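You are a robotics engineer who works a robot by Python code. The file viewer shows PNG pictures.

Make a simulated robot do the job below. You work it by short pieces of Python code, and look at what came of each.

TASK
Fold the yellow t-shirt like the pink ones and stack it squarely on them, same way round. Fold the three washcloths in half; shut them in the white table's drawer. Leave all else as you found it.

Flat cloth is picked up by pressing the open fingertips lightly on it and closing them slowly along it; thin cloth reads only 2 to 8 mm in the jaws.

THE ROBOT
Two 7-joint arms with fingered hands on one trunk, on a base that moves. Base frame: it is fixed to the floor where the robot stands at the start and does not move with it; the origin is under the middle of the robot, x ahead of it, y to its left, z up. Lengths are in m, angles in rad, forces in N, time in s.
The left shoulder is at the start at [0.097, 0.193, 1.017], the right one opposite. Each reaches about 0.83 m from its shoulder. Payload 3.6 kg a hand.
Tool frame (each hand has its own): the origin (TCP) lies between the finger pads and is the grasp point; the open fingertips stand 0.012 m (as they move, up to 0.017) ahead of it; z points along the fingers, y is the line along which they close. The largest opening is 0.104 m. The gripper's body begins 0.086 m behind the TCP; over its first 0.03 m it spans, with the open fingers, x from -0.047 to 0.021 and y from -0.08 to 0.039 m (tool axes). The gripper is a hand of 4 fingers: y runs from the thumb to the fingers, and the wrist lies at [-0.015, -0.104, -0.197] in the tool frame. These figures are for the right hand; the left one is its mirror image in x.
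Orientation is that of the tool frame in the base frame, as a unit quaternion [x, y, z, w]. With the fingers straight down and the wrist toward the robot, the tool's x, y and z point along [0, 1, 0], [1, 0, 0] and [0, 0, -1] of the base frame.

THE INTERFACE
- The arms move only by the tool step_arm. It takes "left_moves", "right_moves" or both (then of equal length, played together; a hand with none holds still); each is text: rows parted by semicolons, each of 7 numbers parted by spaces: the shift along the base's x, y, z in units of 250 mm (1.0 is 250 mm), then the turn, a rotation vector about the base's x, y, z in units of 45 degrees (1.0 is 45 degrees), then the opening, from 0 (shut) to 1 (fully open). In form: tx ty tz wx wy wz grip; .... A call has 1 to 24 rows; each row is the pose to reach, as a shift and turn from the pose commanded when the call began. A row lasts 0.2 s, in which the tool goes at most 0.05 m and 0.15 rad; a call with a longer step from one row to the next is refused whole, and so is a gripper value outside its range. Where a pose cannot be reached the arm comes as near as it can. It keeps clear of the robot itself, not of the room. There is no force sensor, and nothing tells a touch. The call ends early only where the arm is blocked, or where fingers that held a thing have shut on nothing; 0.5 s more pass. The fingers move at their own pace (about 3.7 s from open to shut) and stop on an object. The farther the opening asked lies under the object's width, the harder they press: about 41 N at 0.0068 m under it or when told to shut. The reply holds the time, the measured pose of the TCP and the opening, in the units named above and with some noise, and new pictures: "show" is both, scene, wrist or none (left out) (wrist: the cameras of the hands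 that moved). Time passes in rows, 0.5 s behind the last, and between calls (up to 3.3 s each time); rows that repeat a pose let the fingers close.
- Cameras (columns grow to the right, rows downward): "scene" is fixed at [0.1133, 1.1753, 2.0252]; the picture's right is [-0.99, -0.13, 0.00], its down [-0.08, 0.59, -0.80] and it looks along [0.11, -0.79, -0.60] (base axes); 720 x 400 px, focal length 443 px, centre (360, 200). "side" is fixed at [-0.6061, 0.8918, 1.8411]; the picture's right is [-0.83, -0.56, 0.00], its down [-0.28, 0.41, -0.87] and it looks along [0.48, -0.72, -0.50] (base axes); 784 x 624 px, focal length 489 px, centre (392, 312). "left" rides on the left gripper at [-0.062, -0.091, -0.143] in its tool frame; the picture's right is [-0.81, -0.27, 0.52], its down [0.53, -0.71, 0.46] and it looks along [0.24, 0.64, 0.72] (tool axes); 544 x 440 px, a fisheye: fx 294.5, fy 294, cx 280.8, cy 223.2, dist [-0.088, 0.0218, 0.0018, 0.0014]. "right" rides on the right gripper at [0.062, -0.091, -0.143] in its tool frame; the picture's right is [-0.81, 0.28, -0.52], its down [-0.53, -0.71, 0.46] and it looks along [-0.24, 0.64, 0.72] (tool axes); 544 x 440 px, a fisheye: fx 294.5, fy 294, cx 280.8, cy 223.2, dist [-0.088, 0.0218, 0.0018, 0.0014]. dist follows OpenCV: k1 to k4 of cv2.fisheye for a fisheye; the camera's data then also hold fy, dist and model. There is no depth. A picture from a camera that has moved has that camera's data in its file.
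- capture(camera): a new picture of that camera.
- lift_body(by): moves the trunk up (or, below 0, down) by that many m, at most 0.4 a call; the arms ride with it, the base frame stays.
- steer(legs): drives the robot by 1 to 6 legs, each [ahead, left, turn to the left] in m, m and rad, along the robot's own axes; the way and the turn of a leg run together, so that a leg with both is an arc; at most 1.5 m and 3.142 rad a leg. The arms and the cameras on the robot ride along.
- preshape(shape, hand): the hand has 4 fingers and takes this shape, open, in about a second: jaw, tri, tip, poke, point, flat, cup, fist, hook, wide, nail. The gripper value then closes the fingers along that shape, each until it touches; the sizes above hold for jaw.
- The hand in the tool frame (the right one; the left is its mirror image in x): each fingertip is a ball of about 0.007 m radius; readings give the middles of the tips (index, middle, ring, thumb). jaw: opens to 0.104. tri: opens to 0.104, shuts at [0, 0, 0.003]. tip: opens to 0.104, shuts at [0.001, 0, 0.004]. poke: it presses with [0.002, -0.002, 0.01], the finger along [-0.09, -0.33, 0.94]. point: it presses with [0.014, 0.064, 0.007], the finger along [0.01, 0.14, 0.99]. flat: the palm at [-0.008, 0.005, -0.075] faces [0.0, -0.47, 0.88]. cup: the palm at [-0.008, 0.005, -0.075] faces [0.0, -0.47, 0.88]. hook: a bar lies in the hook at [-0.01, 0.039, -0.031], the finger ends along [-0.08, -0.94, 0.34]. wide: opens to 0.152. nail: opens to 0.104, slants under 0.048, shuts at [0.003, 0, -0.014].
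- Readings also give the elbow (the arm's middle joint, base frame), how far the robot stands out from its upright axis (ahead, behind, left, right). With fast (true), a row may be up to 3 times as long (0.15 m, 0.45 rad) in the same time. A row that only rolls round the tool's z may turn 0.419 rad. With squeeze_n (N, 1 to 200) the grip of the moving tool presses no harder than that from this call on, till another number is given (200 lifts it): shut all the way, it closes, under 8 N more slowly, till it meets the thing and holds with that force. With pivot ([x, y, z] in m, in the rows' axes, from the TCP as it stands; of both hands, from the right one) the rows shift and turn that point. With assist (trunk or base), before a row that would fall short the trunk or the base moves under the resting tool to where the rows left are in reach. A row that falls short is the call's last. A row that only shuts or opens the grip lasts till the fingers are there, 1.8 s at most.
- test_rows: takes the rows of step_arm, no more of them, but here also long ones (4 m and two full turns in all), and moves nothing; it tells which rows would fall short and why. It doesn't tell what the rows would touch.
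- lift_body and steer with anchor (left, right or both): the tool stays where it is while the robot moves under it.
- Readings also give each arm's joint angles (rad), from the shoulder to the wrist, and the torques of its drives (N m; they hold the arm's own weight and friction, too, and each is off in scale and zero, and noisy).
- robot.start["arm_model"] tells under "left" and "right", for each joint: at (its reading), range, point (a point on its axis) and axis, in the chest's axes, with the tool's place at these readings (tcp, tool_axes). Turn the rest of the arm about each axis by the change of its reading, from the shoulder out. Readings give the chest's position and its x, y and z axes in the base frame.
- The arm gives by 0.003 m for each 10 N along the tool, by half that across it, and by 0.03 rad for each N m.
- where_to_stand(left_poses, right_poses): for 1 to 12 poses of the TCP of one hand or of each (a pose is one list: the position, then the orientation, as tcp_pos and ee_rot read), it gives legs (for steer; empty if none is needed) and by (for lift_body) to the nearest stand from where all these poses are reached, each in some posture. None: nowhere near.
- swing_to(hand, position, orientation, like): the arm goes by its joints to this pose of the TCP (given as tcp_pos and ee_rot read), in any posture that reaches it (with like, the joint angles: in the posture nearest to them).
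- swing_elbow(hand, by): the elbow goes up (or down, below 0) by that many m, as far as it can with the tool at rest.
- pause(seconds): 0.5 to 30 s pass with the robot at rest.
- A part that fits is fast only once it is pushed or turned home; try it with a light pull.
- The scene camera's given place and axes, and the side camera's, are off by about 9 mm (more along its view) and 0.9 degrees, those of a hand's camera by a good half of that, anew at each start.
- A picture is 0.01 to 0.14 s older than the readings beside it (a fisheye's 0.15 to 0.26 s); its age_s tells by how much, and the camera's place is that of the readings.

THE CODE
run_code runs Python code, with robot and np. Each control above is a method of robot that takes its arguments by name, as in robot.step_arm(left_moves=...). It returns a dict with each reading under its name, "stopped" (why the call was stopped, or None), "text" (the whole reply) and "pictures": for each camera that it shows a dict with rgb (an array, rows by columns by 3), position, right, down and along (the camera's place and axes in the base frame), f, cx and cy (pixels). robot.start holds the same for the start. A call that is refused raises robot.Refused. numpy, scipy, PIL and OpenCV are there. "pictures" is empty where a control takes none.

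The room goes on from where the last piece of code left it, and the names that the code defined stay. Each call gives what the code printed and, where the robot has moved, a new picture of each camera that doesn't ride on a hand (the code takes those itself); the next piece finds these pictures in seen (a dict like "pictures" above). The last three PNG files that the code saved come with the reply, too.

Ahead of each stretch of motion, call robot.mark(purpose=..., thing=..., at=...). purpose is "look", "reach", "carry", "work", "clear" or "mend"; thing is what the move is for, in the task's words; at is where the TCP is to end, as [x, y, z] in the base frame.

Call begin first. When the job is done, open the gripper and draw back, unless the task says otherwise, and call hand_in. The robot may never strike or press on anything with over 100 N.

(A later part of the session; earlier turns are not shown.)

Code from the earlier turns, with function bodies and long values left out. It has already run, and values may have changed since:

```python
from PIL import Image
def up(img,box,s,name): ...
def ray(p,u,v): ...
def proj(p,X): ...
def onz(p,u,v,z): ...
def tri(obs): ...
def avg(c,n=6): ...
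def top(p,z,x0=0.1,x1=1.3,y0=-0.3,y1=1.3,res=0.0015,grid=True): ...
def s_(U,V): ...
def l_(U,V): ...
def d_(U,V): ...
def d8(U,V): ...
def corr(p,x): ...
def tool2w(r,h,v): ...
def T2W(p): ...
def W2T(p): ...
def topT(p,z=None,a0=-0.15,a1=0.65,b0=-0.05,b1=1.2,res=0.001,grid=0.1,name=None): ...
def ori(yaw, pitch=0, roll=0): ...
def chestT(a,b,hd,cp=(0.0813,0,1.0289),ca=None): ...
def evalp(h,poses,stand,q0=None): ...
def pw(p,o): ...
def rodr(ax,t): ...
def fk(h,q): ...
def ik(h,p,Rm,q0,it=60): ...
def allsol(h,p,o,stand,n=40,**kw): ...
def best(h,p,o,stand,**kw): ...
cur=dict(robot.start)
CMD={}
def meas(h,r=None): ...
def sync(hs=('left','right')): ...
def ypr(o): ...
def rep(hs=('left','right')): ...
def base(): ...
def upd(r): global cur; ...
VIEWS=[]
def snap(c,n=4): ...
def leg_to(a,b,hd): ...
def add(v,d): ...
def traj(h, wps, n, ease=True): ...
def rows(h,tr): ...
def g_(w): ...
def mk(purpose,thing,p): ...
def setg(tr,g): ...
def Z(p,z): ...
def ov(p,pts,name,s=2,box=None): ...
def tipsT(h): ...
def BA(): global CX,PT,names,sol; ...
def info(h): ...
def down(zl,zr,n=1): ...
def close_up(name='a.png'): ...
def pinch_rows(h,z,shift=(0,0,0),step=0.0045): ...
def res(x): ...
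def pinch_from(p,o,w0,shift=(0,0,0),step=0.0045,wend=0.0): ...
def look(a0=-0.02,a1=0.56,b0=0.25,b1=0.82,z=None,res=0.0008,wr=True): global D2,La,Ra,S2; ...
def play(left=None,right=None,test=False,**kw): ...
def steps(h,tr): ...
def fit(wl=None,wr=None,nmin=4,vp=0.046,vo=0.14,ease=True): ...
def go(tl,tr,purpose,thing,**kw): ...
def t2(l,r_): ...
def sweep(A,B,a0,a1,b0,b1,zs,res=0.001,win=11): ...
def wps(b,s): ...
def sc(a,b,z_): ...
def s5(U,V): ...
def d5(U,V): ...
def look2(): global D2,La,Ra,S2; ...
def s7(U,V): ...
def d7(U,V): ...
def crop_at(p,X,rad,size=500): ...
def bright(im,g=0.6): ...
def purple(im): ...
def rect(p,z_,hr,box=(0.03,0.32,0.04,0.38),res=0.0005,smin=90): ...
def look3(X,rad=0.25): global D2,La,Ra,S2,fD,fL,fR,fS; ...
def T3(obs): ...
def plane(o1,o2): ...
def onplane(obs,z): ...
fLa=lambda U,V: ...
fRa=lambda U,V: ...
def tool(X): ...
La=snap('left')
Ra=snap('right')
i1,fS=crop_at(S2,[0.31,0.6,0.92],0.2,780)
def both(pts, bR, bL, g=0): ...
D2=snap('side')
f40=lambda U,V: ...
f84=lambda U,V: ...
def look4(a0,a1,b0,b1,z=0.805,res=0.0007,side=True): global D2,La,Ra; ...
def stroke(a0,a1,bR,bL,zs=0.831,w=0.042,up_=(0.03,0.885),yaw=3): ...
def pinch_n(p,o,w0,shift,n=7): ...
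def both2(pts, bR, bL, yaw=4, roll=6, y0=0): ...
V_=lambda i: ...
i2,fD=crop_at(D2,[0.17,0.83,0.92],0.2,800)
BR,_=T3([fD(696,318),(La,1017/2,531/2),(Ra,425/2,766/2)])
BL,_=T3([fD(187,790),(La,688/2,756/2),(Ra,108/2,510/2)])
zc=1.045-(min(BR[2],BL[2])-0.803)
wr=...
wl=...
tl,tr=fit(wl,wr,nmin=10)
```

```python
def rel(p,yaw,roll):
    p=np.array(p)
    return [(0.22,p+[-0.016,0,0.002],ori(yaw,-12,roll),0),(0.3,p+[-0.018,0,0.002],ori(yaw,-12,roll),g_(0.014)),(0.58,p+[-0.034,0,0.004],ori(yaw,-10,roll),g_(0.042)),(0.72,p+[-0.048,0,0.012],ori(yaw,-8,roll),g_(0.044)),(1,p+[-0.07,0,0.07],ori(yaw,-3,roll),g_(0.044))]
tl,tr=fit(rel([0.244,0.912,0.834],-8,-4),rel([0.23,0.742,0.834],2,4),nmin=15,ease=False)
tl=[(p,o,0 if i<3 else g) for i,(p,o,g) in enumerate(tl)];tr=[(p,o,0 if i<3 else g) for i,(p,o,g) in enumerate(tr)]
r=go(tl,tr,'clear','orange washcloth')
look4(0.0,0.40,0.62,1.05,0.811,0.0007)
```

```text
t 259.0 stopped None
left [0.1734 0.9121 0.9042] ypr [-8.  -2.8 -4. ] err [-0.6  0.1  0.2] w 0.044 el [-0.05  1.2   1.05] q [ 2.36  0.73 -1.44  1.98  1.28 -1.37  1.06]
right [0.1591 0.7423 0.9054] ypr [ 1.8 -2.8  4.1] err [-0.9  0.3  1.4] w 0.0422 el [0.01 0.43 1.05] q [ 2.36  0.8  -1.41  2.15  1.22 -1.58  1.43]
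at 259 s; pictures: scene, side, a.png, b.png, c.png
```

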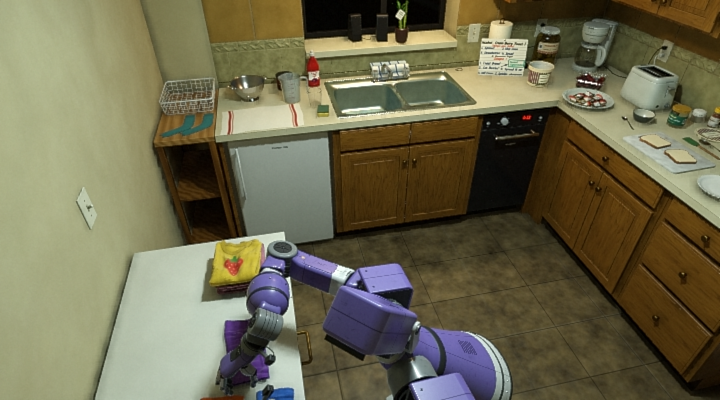

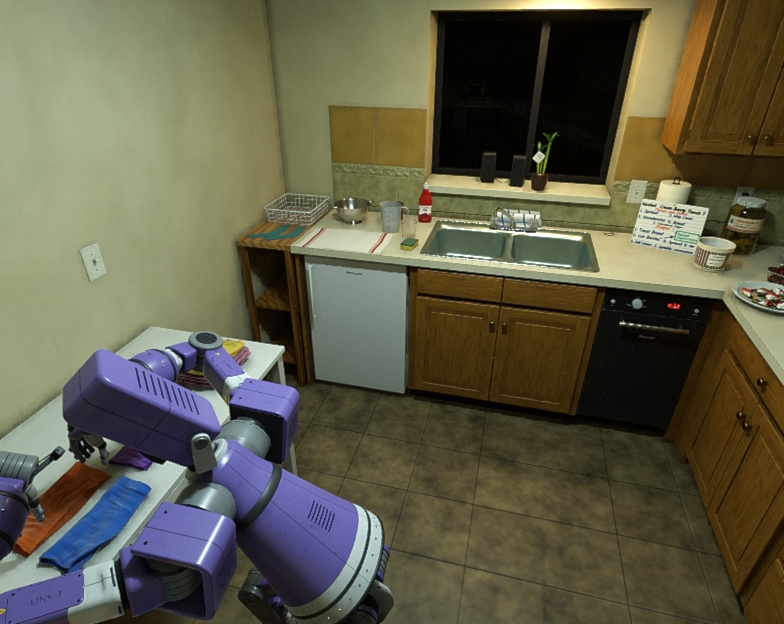

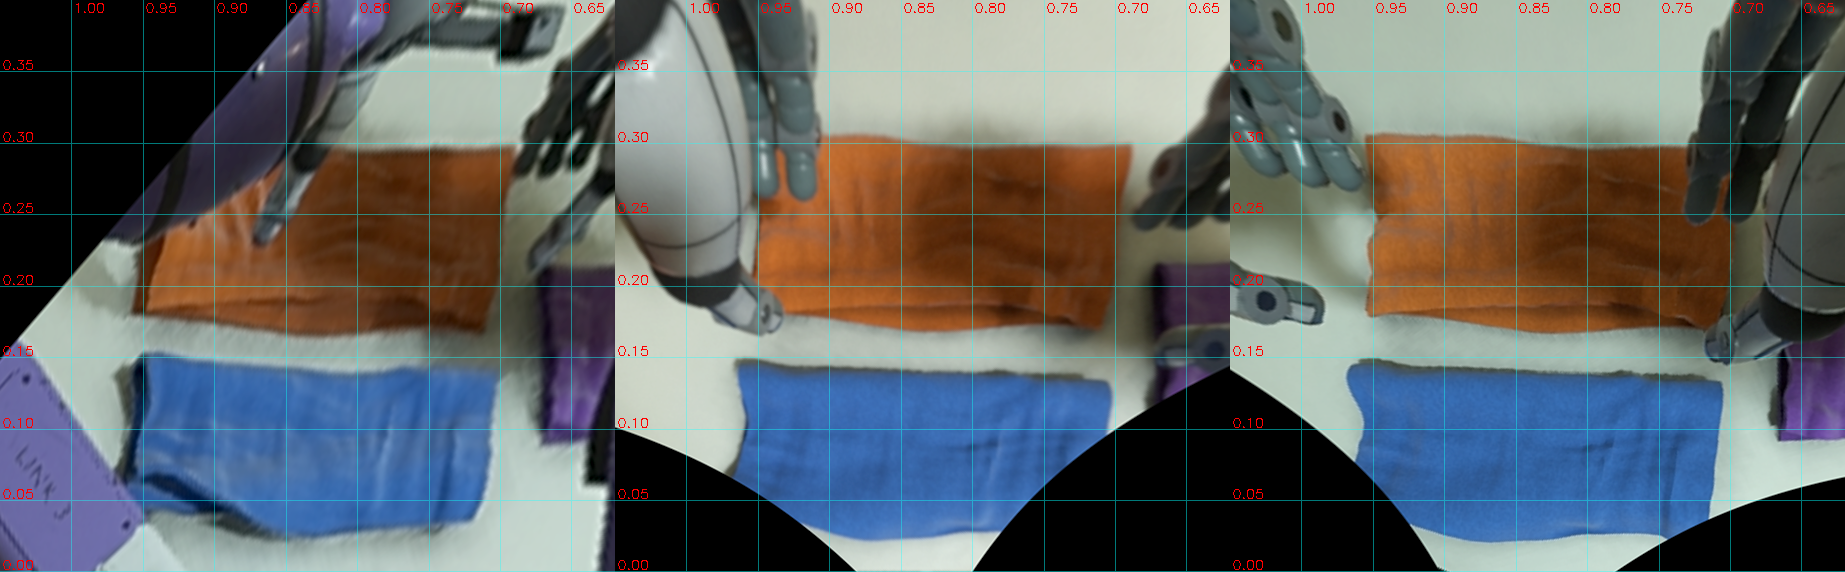

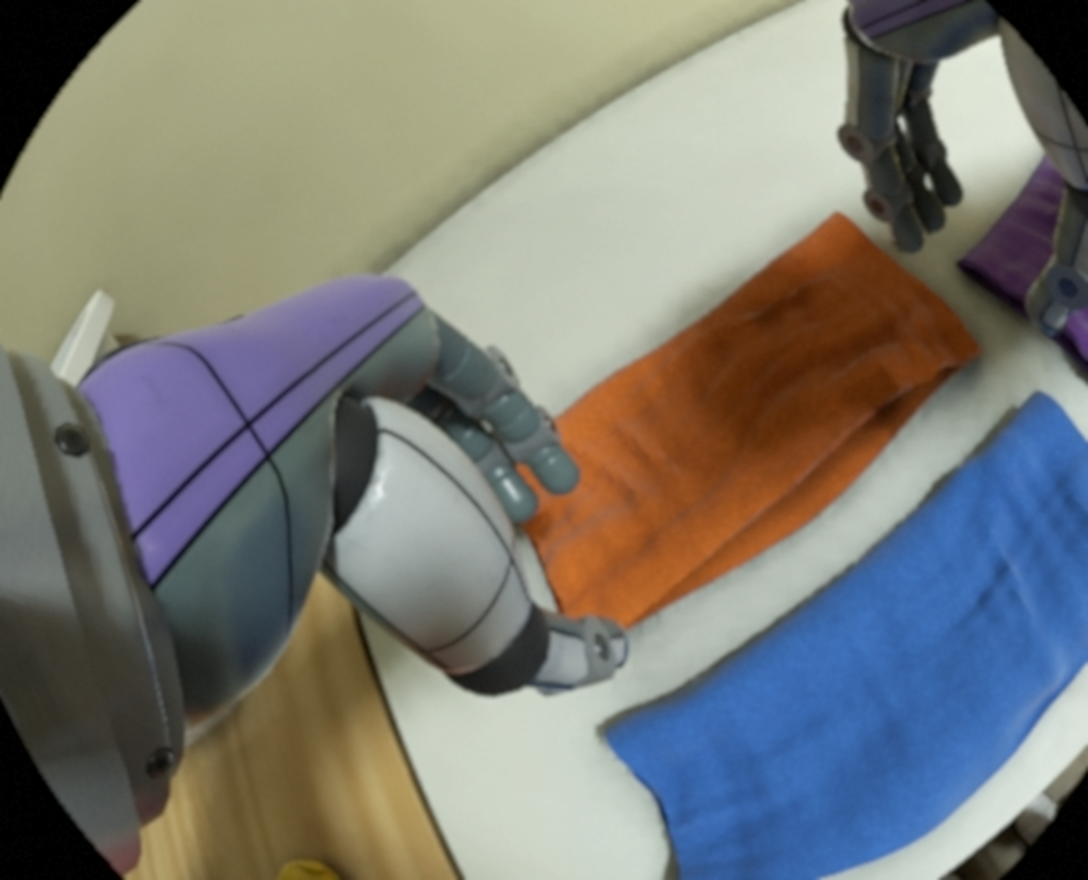

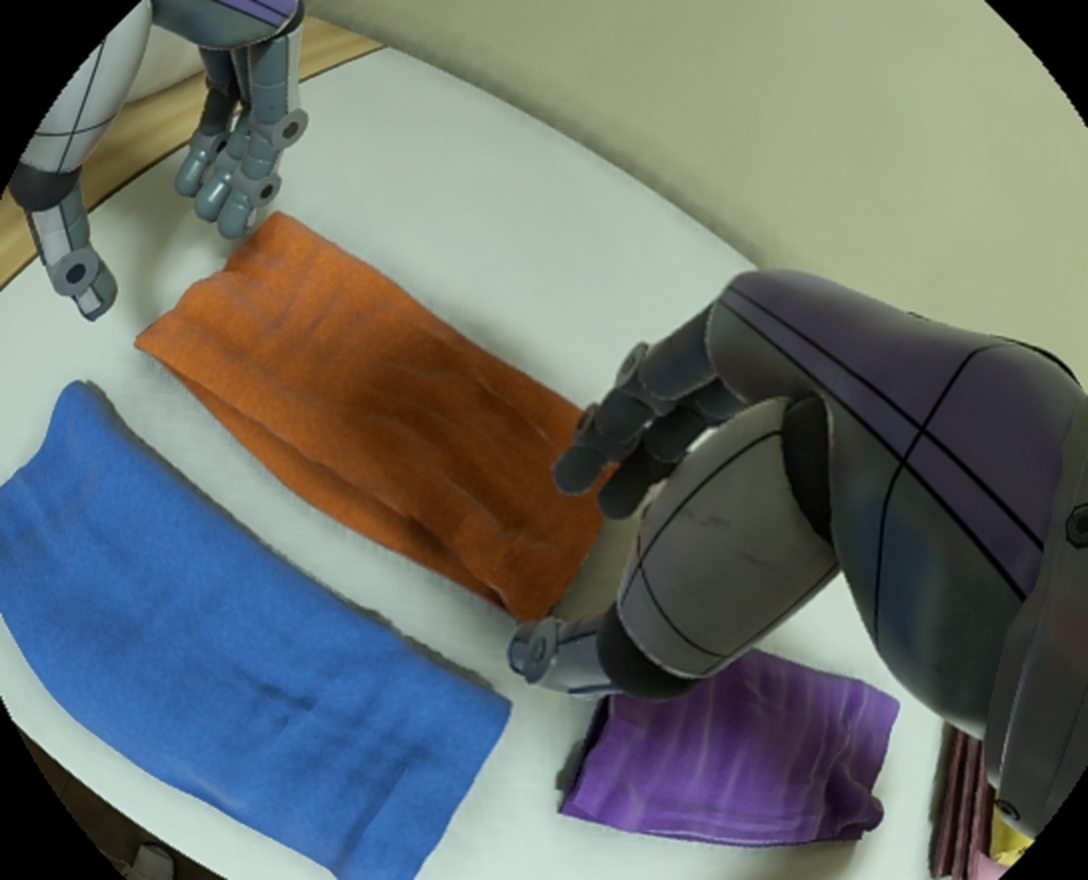

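```python
print('origin in table frame',W2T([0,0,0]))
for SD in ((-0.72,0.70,0),(-0.78,0.70,0),(-0.84,0.70,0),(-0.78,0.60,0),(-0.74,0.58,0),(-0.78,0.80,0)):
    print(SD)
    for a_,pt in ((-0.04,40),(-0.18,33),(-0.32,25)):
        print('  ',a_,best('right',[a_,0.55,0.73],ori(0,pt),SD))
c=[]
for i,(cam,p) in enumerate(VIEWS):
    if cam in('left','right'):
        X=T2W([-0.045,0.54,0.742]); v=X-p['position']; cs=v@p['along']/np.linalg.norm(v)
        uv=proj(p,X)
        if cs>0.4 and 20<uv[0]<524 and 15<uv[1]<425: c.append((i,cam,uv.round(0),W2T(p['position']).round(2)))
for x in c[-14:]: print(x)
```

```text
origin in table frame [-0.5187  0.379   0.    ]
(-0.72, 0.7, 0)
   -0.04 (-0.24, array([ 1.19,  0.61, -0.82,  1.76, -0.34, -0.85,  1.19]), array([-0.47,  0.35,  0.8 ]))
   -0.18 (-0.76, array([ 1.83,  0.96, -1.84,  2.27, -0.26, -1.35,  1.79]), array([-0.44,  0.27,  0.93]))
   -0.32 (-5.9, array([ 1.2 ,  1.  , -1.47,  2.48, -0.48, -1.48,  1.56]), array([-0.52,  0.26,  0.85]))
(-0.78, 0.7, 0)
   -0.04 (0.03, array([ 1.58,  0.63, -1.26,  1.49, -0.3 , -0.8 ,  1.52]), array([-0.46,  0.35,  0.86]))
   -0.18 (-0.56, array([ 1.84,  0.89, -1.75,  2.07, -0.18, -1.2 ,  1.75]), array([-0.48,  0.28,  0.93]))
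   -0.32 (-1.79, array([ 1.92,  0.99, -2.  ,  2.48, -0.17, -1.49,  1.82]), array([-0.5 ,  0.26,  0.95]))
(-0.84, 0.7, 0)
   -0.04 (-0.11, array([ 1.71,  0.48, -1.35,  1.14, -0.29, -0.63,  1.61]), array([-0.49,  0.39,  0.88]))
   -0.18 (-0.33, array([ 1.31,  0.7 , -0.96,  1.84, -0.15, -0.99,  1.19]), array([-0.57,  0.32,  0.83]))
   -0.32 (0.18, array([ 1.95,  0.97, -1.89,  2.34, -0.05, -1.35,  1.76]), array([-0.55,  0.27,  0.96]))
(-0.78, 0.6, 0)
   -0.04 (-0.19, array([ 1.79,  0.41, -1.58,  1.4 , -0.25, -1.  ,  1.71]), array([-0.41,  0.31,  0.89]))
   -0.18 (-0.47, array([ 1.88,  0.58, -1.79,  1.98, -0.11, -1.42,  1.77]), array([-0.42,  0.26,  0.92]))
   -0.32 (-0.89, array([ 1.32,  0.61, -1.37,  2.41, -0.29, -1.73,  1.35]), array([-0.51,  0.25,  0.81]))
(-0.74, 0.58, 0)
   -0.04 (-0.18, array([ 1.8 ,  0.42, -1.65,  1.56, -0.24, -1.16,  1.74]), array([-0.37,  0.29,  0.89]))
   -0.18 (-0.57, array([ 1.88,  0.52, -1.84,  2.08, -0.12, -1.57,  1.81]), array([-0.38,  0.26,  0.92]))
   -0.32 (-0.95, array([ 1.49,  0.53, -1.64,  2.46, -0.3 , -1.93,  1.53]), array([-0.43,  0.26,  0.83]))
(-0.78, 0.8, 0)
   -0.04 (0.05, array([ 1.62,  0.83, -1.32,  1.46, -0.32, -0.6 ,  1.66]), array([-0.49,  0.4 ,  0.89]))
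   -0.18 (0.47, array([ 1.81,  1.16, -1.71,  2.05, -0.24, -0.9 ,  1.77]), array([-0.55,  0.33,  0.95]))
   -0.32 (0.03, array([ 1.06,  1.43, -1.08,  2.48, -0.21, -1.04,  1.61]), array([-0.64,  0.3 ,  0.96]))
(84, 'right', array([145., 184.]), array([0.11, 0.05, 1.22]))
(87, 'left', array([464., 241.]), array([-0.06,  0.7 ,  1.1 ]))
(88, 'right', array([181., 110.]), array([0.11, 0.15, 1.15]))
(91, 'left', array([463., 241.]), array([-0.06,  0.7 ,  1.1 ]))
(92, 'right', array([194.,  51.]), array([0.11, 0.25, 1.05]))
(95, 'left', array([464., 241.]), array([-0.06,  0.7 ,  1.1 ]))
(96, 'right', array([165., 111.]), array([0.11, 0.24, 1.11]))
(99, 'left', array([464., 241.]), array([-0.06,  0.7 ,  1.1 ]))
(100, 'right', array([198.,  55.]), array([0.12, 0.13, 1.12]))
(103, 'left', array([463., 241.]), array([-0.06,  0.7 ,  1.1 ]))
(169, 'left', array([514., 354.]), array([-0.03,  0.61,  1.04]))
(170, 'right', array([ 58., 383.]), array([-0.  ,  0.5 ,  1.04]))
(183, 'right', array([386., 414.]), array([-0.07,  0.89,  1.03]))
(186, 'right', array([451., 424.]), array([-0.02,  0.91,  0.97]))
at 259 s; pictures: none, as the robot has not moved
```

```python
print('left corner',T3([(V_(170),38/2,690/2),(V_(169),950/2,762/2),(V_(183),735/2,812/2),(V_(186),868/2,848/2)]))
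print('right corner',T3([(V_(170),225/2,828/2),(V_(183),820/2,832/2),(V_(186),950/2,843/2)]))
ims=[topT(V_(i),0.742,-0.09,0.03,0.44,0.64,0.0004,0.01) for i in (169,170,183,186)]
Image.fromarray(bright(np.vstack([np.hstack(ims[:2]),np.hstack(ims[2:])]),0.7)).save('a.png')
```

```text
left corner (array([-0.037,  0.592,  0.745]), [0.0039, 0.0071, 0.0024, 0.0018])
right corner (array([-0.039,  0.478,  0.746]), [0.004, 0.0025, 0.0063])
at 259 s; pictures: a.png
```

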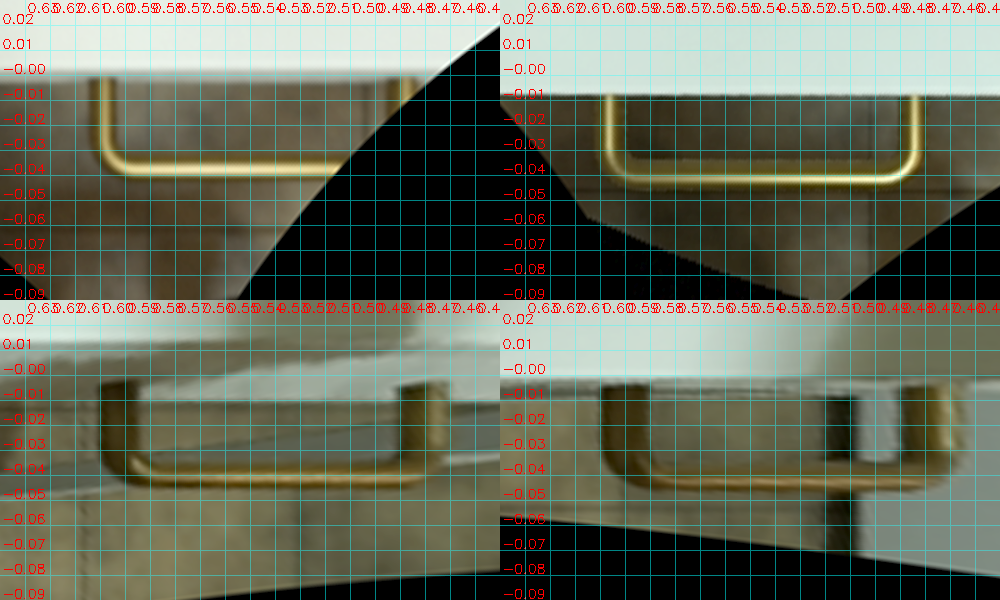

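```python
mk('reach','drawer of the white table',[-0.32,0.64,0.905])
upd(robot.steer(legs=[leg_to(-0.825,0.735,0)])); sync(); rep(); print(base())
oH=ori(0,40)
_,tr=fit(None,[(0.6,[-0.135,0.57,0.84],ori(0,27),g_(0.04)),(1,[-0.058,0.547,0.775],oH,g_(0.04))],nmin=10)
r=go(None,tr,'reach','drawer of the white table')
look3([-0.04,0.54,0.76],0.12)
```

```text
t 262.1 stopped None
left [-0.2811  0.8034  0.9046] ypr [-13.8  -2.9  -4. ] err [0. 0. 0.] w 0.044 el [-0.48  1.12  1.05] q [ 2.36  0.73 -1.44  1.98  1.28 -1.37  1.06]
right [-0.3127  0.6362  0.9053] ypr [-3.9 -2.8  4.1] err [0. 0. 0.] w 0.0422 el [-0.49  0.34  1.05] q [ 2.36  0.8  -1.41  2.15  1.22 -1.58  1.43]
(array([-0.8236,  0.7374]), np.float64(0.2878608139610719))
t 265.1 stopped None
left [-0.281   0.8034  0.9043] ypr [-13.8  -2.9  -4. ] err [ 0.1  0.1 -0.3] w 0.044 el [-0.48  1.12  1.05] q [ 2.36  0.73 -1.44  1.98  1.28 -1.37  1.06]
right [-0.0566  0.5469  0.7749] ypr [-0.2 39.7  0.1] err [ 1.4 -0.1 -0.1] w 0.0405 el [-0.49  0.36  0.92] q [ 1.85  0.72 -1.5   1.45 -0.13 -0.74  1.62]
at 265 s; pictures: scene, side, a.png, b.png, c.png
```

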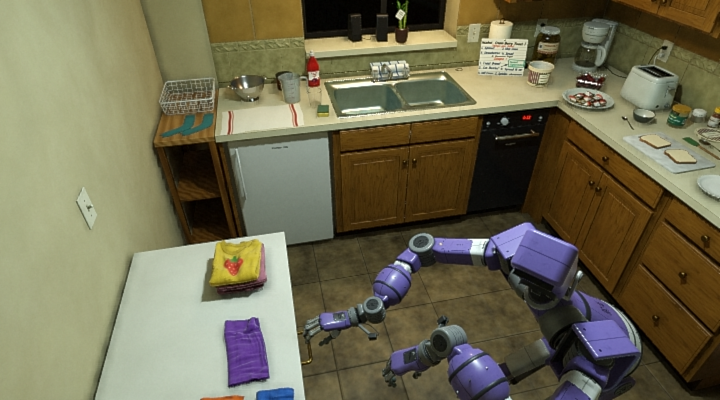

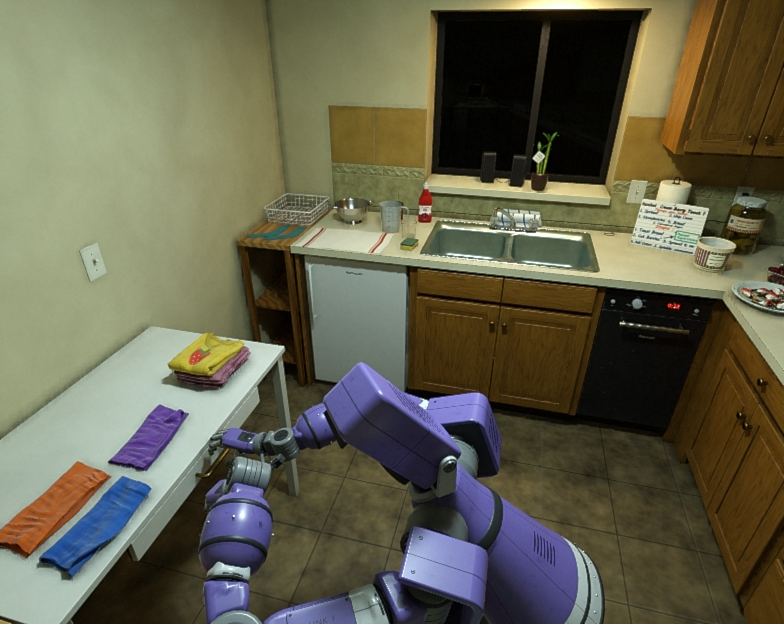

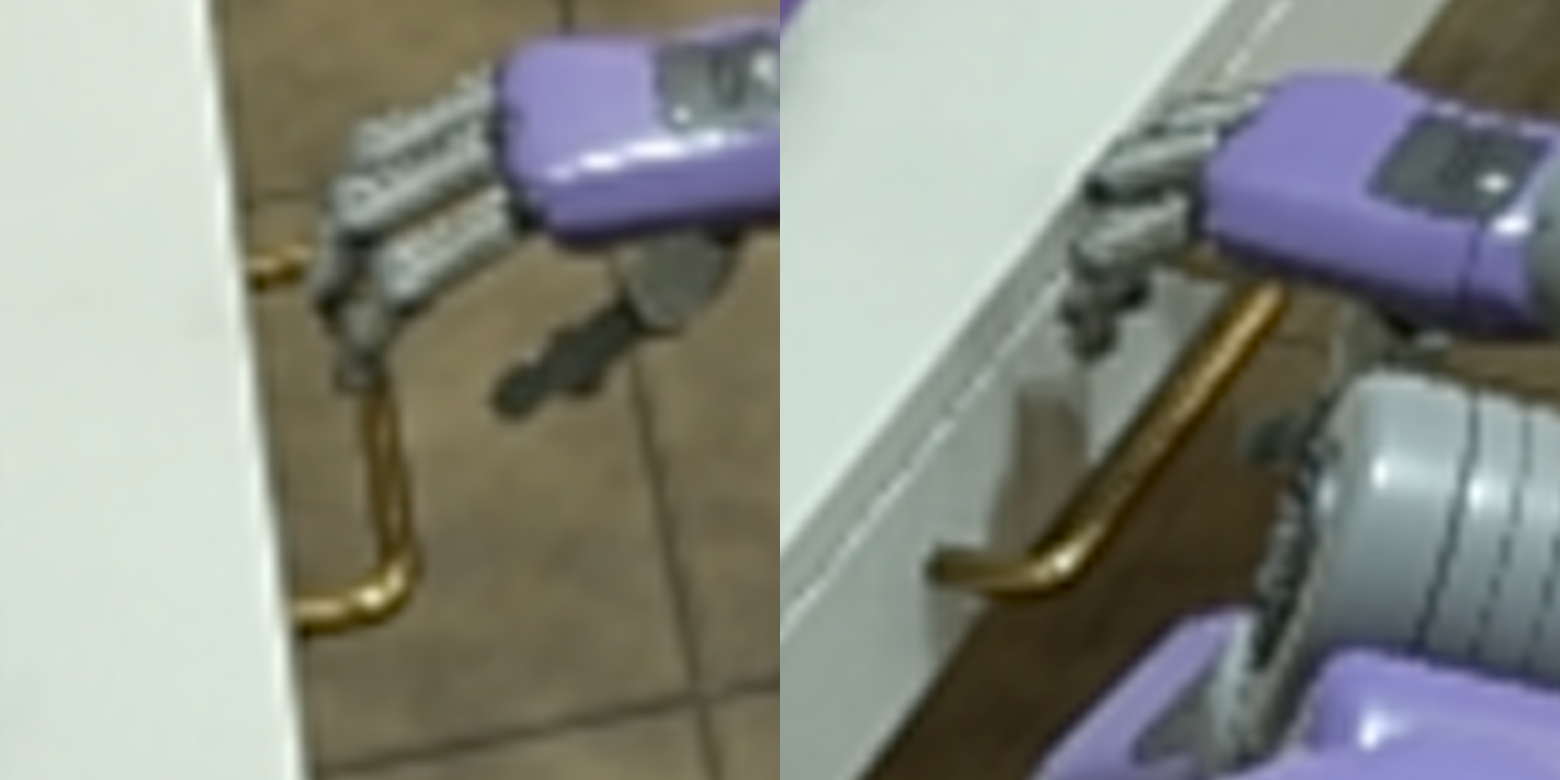

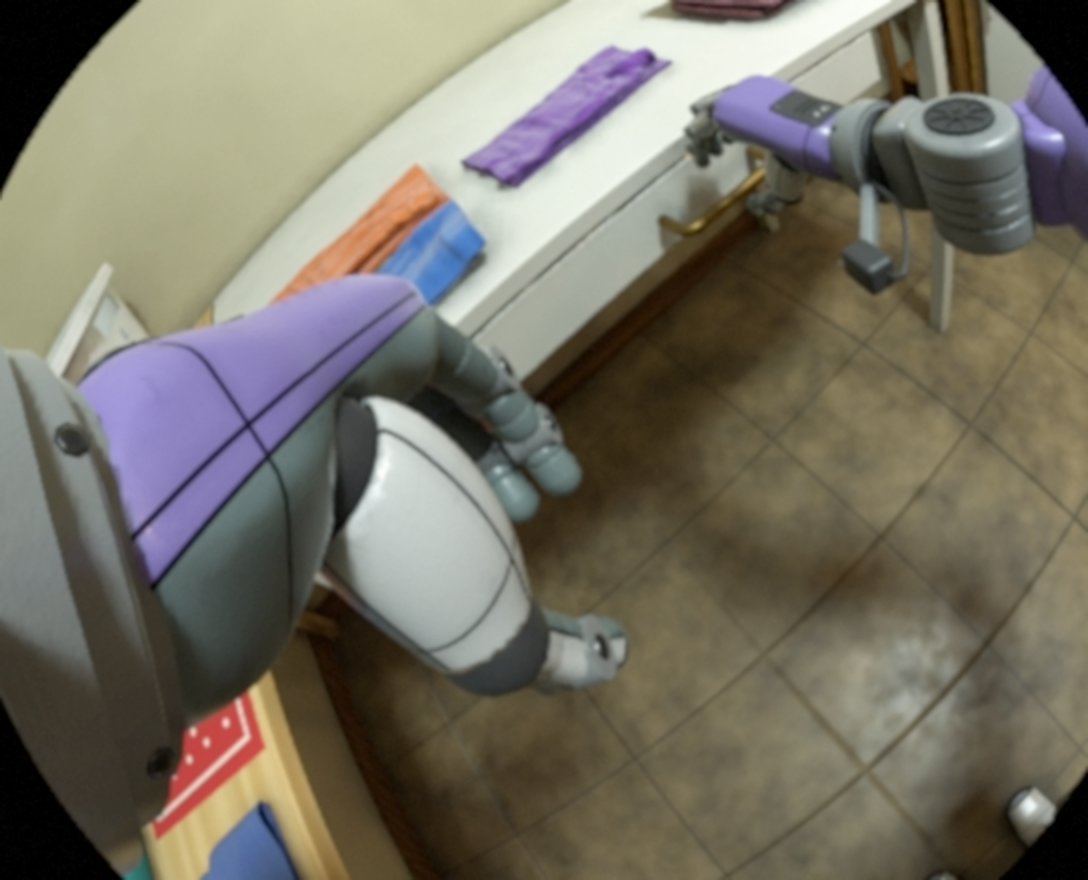

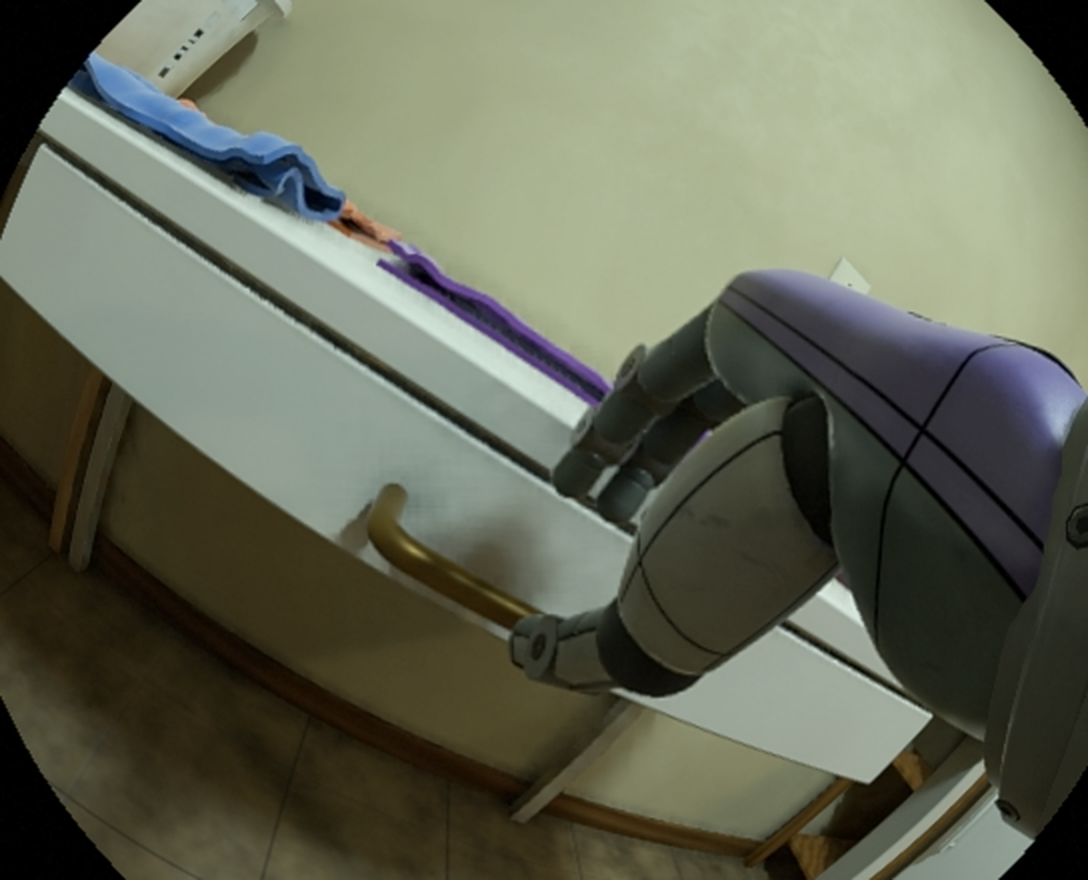

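```python
def ona(obs,a):
    o,d=ray(*obs); o=W2T(o); d=W2T(T2W([0,0,0])+d); return (o+d*(a-o[0])/d[0]).round(4)
print('bar',ona((Ra,460/2,586/2),-0.039),'root',ona((Ra,394/2,494/2),-0.003))
print('front',ona((Ra,42/2,143/2),-0.003),ona((Ra,932/2,714/2),-0.003),ona((Ra,870/2,782/2),-0.003),ona((Ra,250/2,490/2),-0.003),ona((Ra,450/2,425/2),-0.003))
print('corner',T3([(Ra,385/2,538/2),fS(397,592),fD(1045-780,572),(La,688/2,228/2)]))
print('root',T3([(Ra,394/2,494/2),fD(935-780,568),(La,663/2,220/2)]))
print(np.round(tipsT('right'),4))
```

```text
bar [-0.039   0.5611  0.7413] root [-0.003   0.594   0.7432]
front [-0.003   0.8471  0.7791] [-0.003   0.2178  0.7789] [-0.003  0.214  0.711] [-0.003   0.6464  0.7092] [-0.003   0.5902  0.778 ]
corner (array([-0.032,  0.593,  0.741]), [0.0031, 0.0023, 0.0016, 0.003])
root (array([0.003, 0.596, 0.739]), [0.0024, 0.0013, 0.0015])
[[-0.0332  0.5534  0.7882]
 [-0.0329  0.5357  0.7902]
 [-0.0352  0.5195  0.7927]
 [-0.0774  0.5475  0.7539]]
at 265 s; pictures: none, as the robot has not moved
```

```python
Ph=np.array([-0.043,0.547,0.721])
_,tr=fit(None,[(0.5,[-0.046,0.547,0.748],oH,g_(0.04)),(1,Ph,oH,g_(0.04))],nmin=6)
tr+=[(Ph+np.array([0.007,0,0.006])*k,oH,g_(w)) for k,w in ((0.2,0.032),(0.4,0.025),(0.6,0.018),(0.8,0.011),(1,0),(1,0))]
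r=go(None,tr,'reach','drawer of the white table',squeeze_n=40)
print(cur['right_fingertips'],np.round(tipsT('right'),3),cur['right_joint torques'])
look3([-0.04,0.54,0.75],0.10)
```

```text
t 268.1 stopped None
left [-0.2809  0.8034  0.9043] ypr [-13.8  -2.9  -4. ] err [ 0.2  0.  -0.3] w 0.044 el [-0.48  1.12  1.05] q [ 2.35  0.73 -1.44  1.98  1.28 -1.37  1.06]
right [-0.0345  0.5465  0.7272] ypr [-0.1 39.8  0.2] err [ 1.5 -0.5  0.2] w 0.0 el [-0.48  0.39  0.9 ] q [ 1.78  0.61 -1.49  1.22 -0.28 -0.62  1.74]
[[0.0059, 0.0104, 0.0043], [-0.0115, 0.0047, 0.0044], [-0.0277, 0.0159, 0.0], [0.0004, -0.0031, 0.0023]] [[-0.024  0.552  0.731]
 [-0.028  0.535  0.727]
 [-0.022  0.519  0.737]
 [-0.035  0.547  0.723]] [10.51, 2.65, 5.05, 2.75, -0.33, -0.05, 0.28]
at 268 s; pictures: scene, side, a.png, b.png, c.png
```

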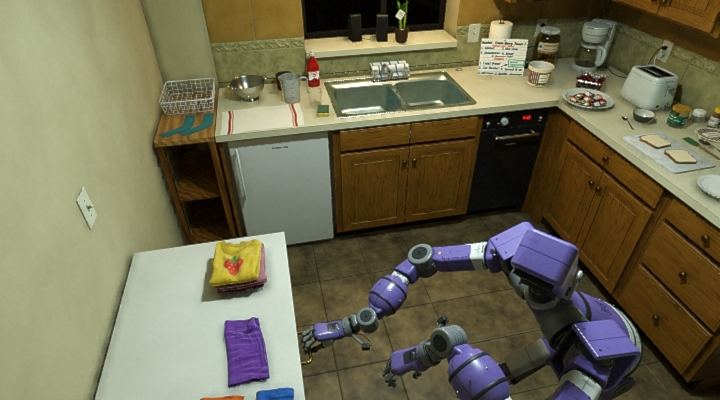

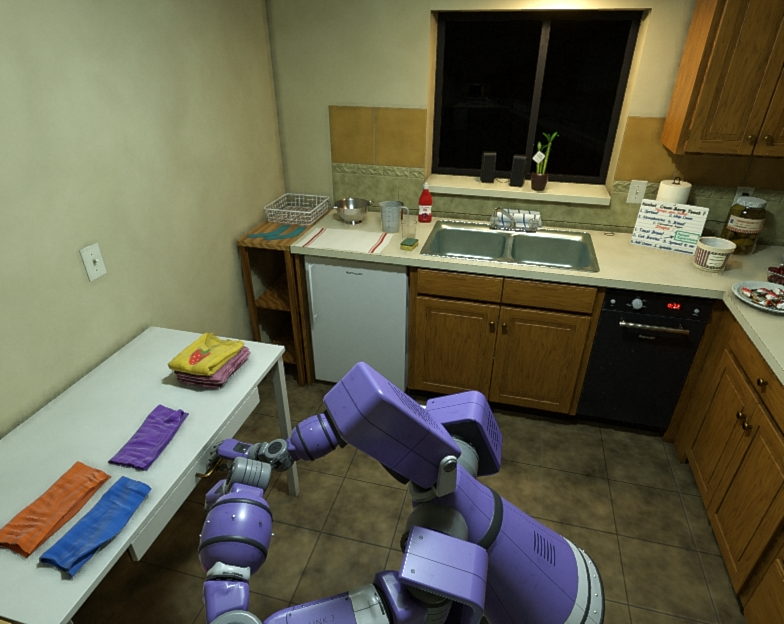

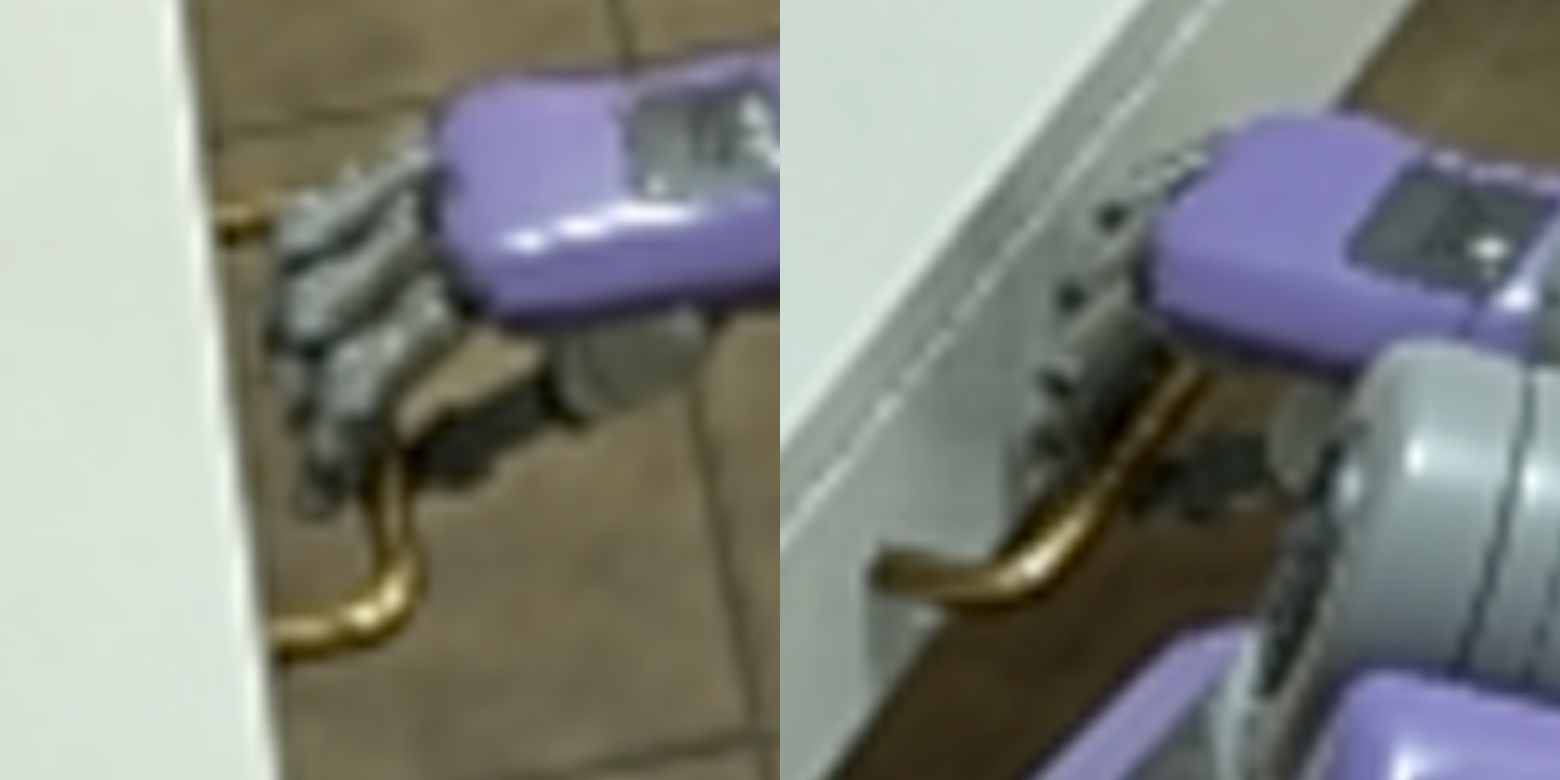

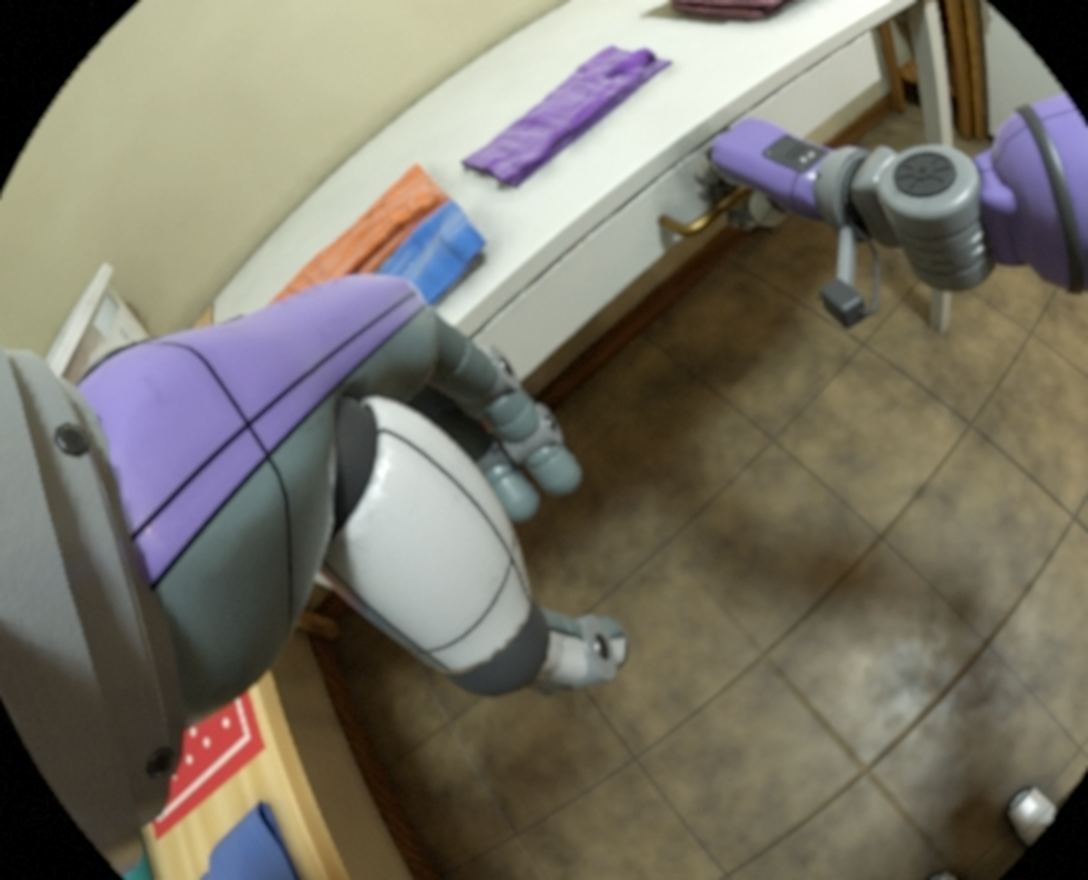

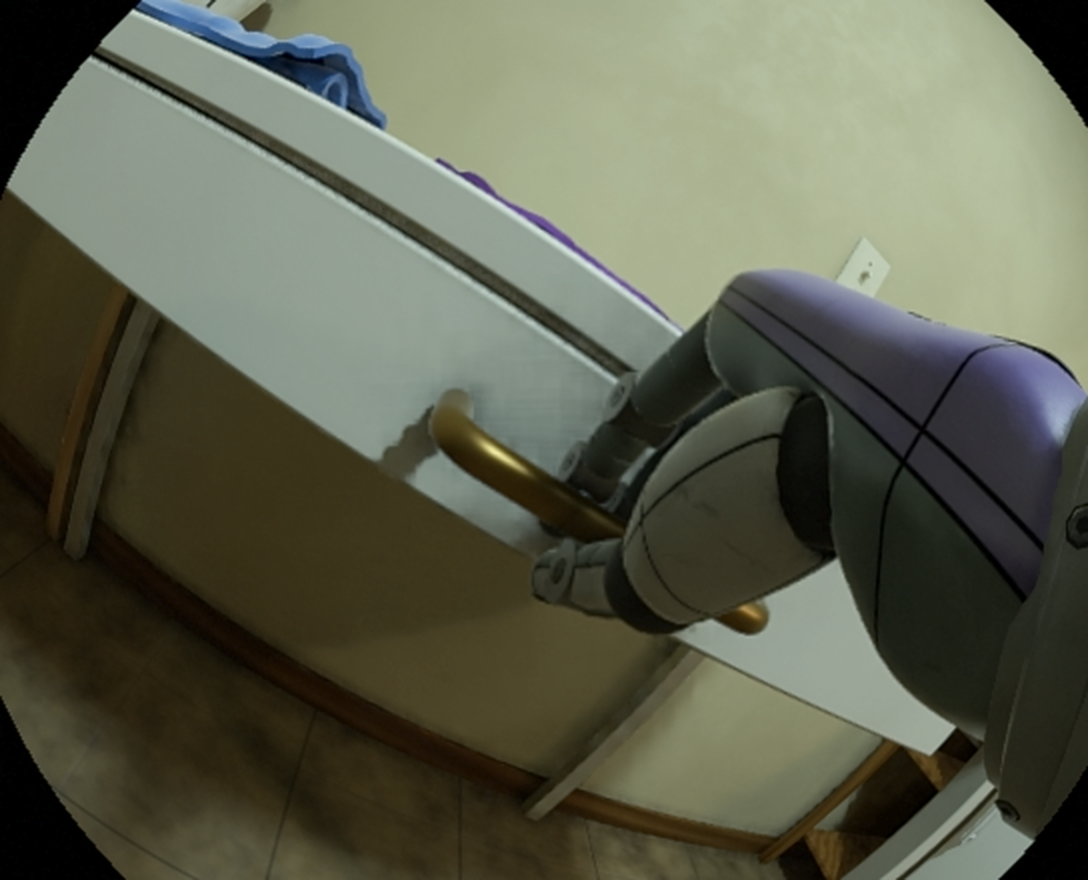

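```python
p0=CMD['right'][0].copy()
_,tr=fit(None,[(1,p0+[-0.17,0,0],oH,0)],nmin=14)
r=go(None,tr,'work','drawer of the white table',squeeze_n=40)
print(cur['right_fingertips'],cur['right_joint torques'])
look3([-0.08,0.54,0.75],0.35)
```

```text
t 271.3 stopped None
left [-0.2799  0.8037  0.9034] ypr [-13.8  -3.   -4. ] err [ 1.3  0.3 -1.2] w 0.044 el [-0.48  1.12  1.05] q [ 2.36  0.73 -1.44  1.98  1.28 -1.37  1.06]
right [-0.2004  0.5465  0.7229] ypr [ 0.3 39.7 -0.1] err [ 5.6 -0.5 -4.1] w 0.0 el [-0.56  0.3   0.9 ] q [ 1.62  0.97 -1.54  1.98 -0.4  -1.04  1.76]
[[0.0071, 0.0085, 0.0035], [-0.0127, 0.0021, 0.0025], [-0.0269, 0.0091, -0.0009], [-0.0005, 0.0021, -0.0012]] [6.62, 7.51, 5.77, 8.79, -0.88, -0.42, 0.12]
at 271 s; pictures: scene, side, a.png, b.png, c.png
```

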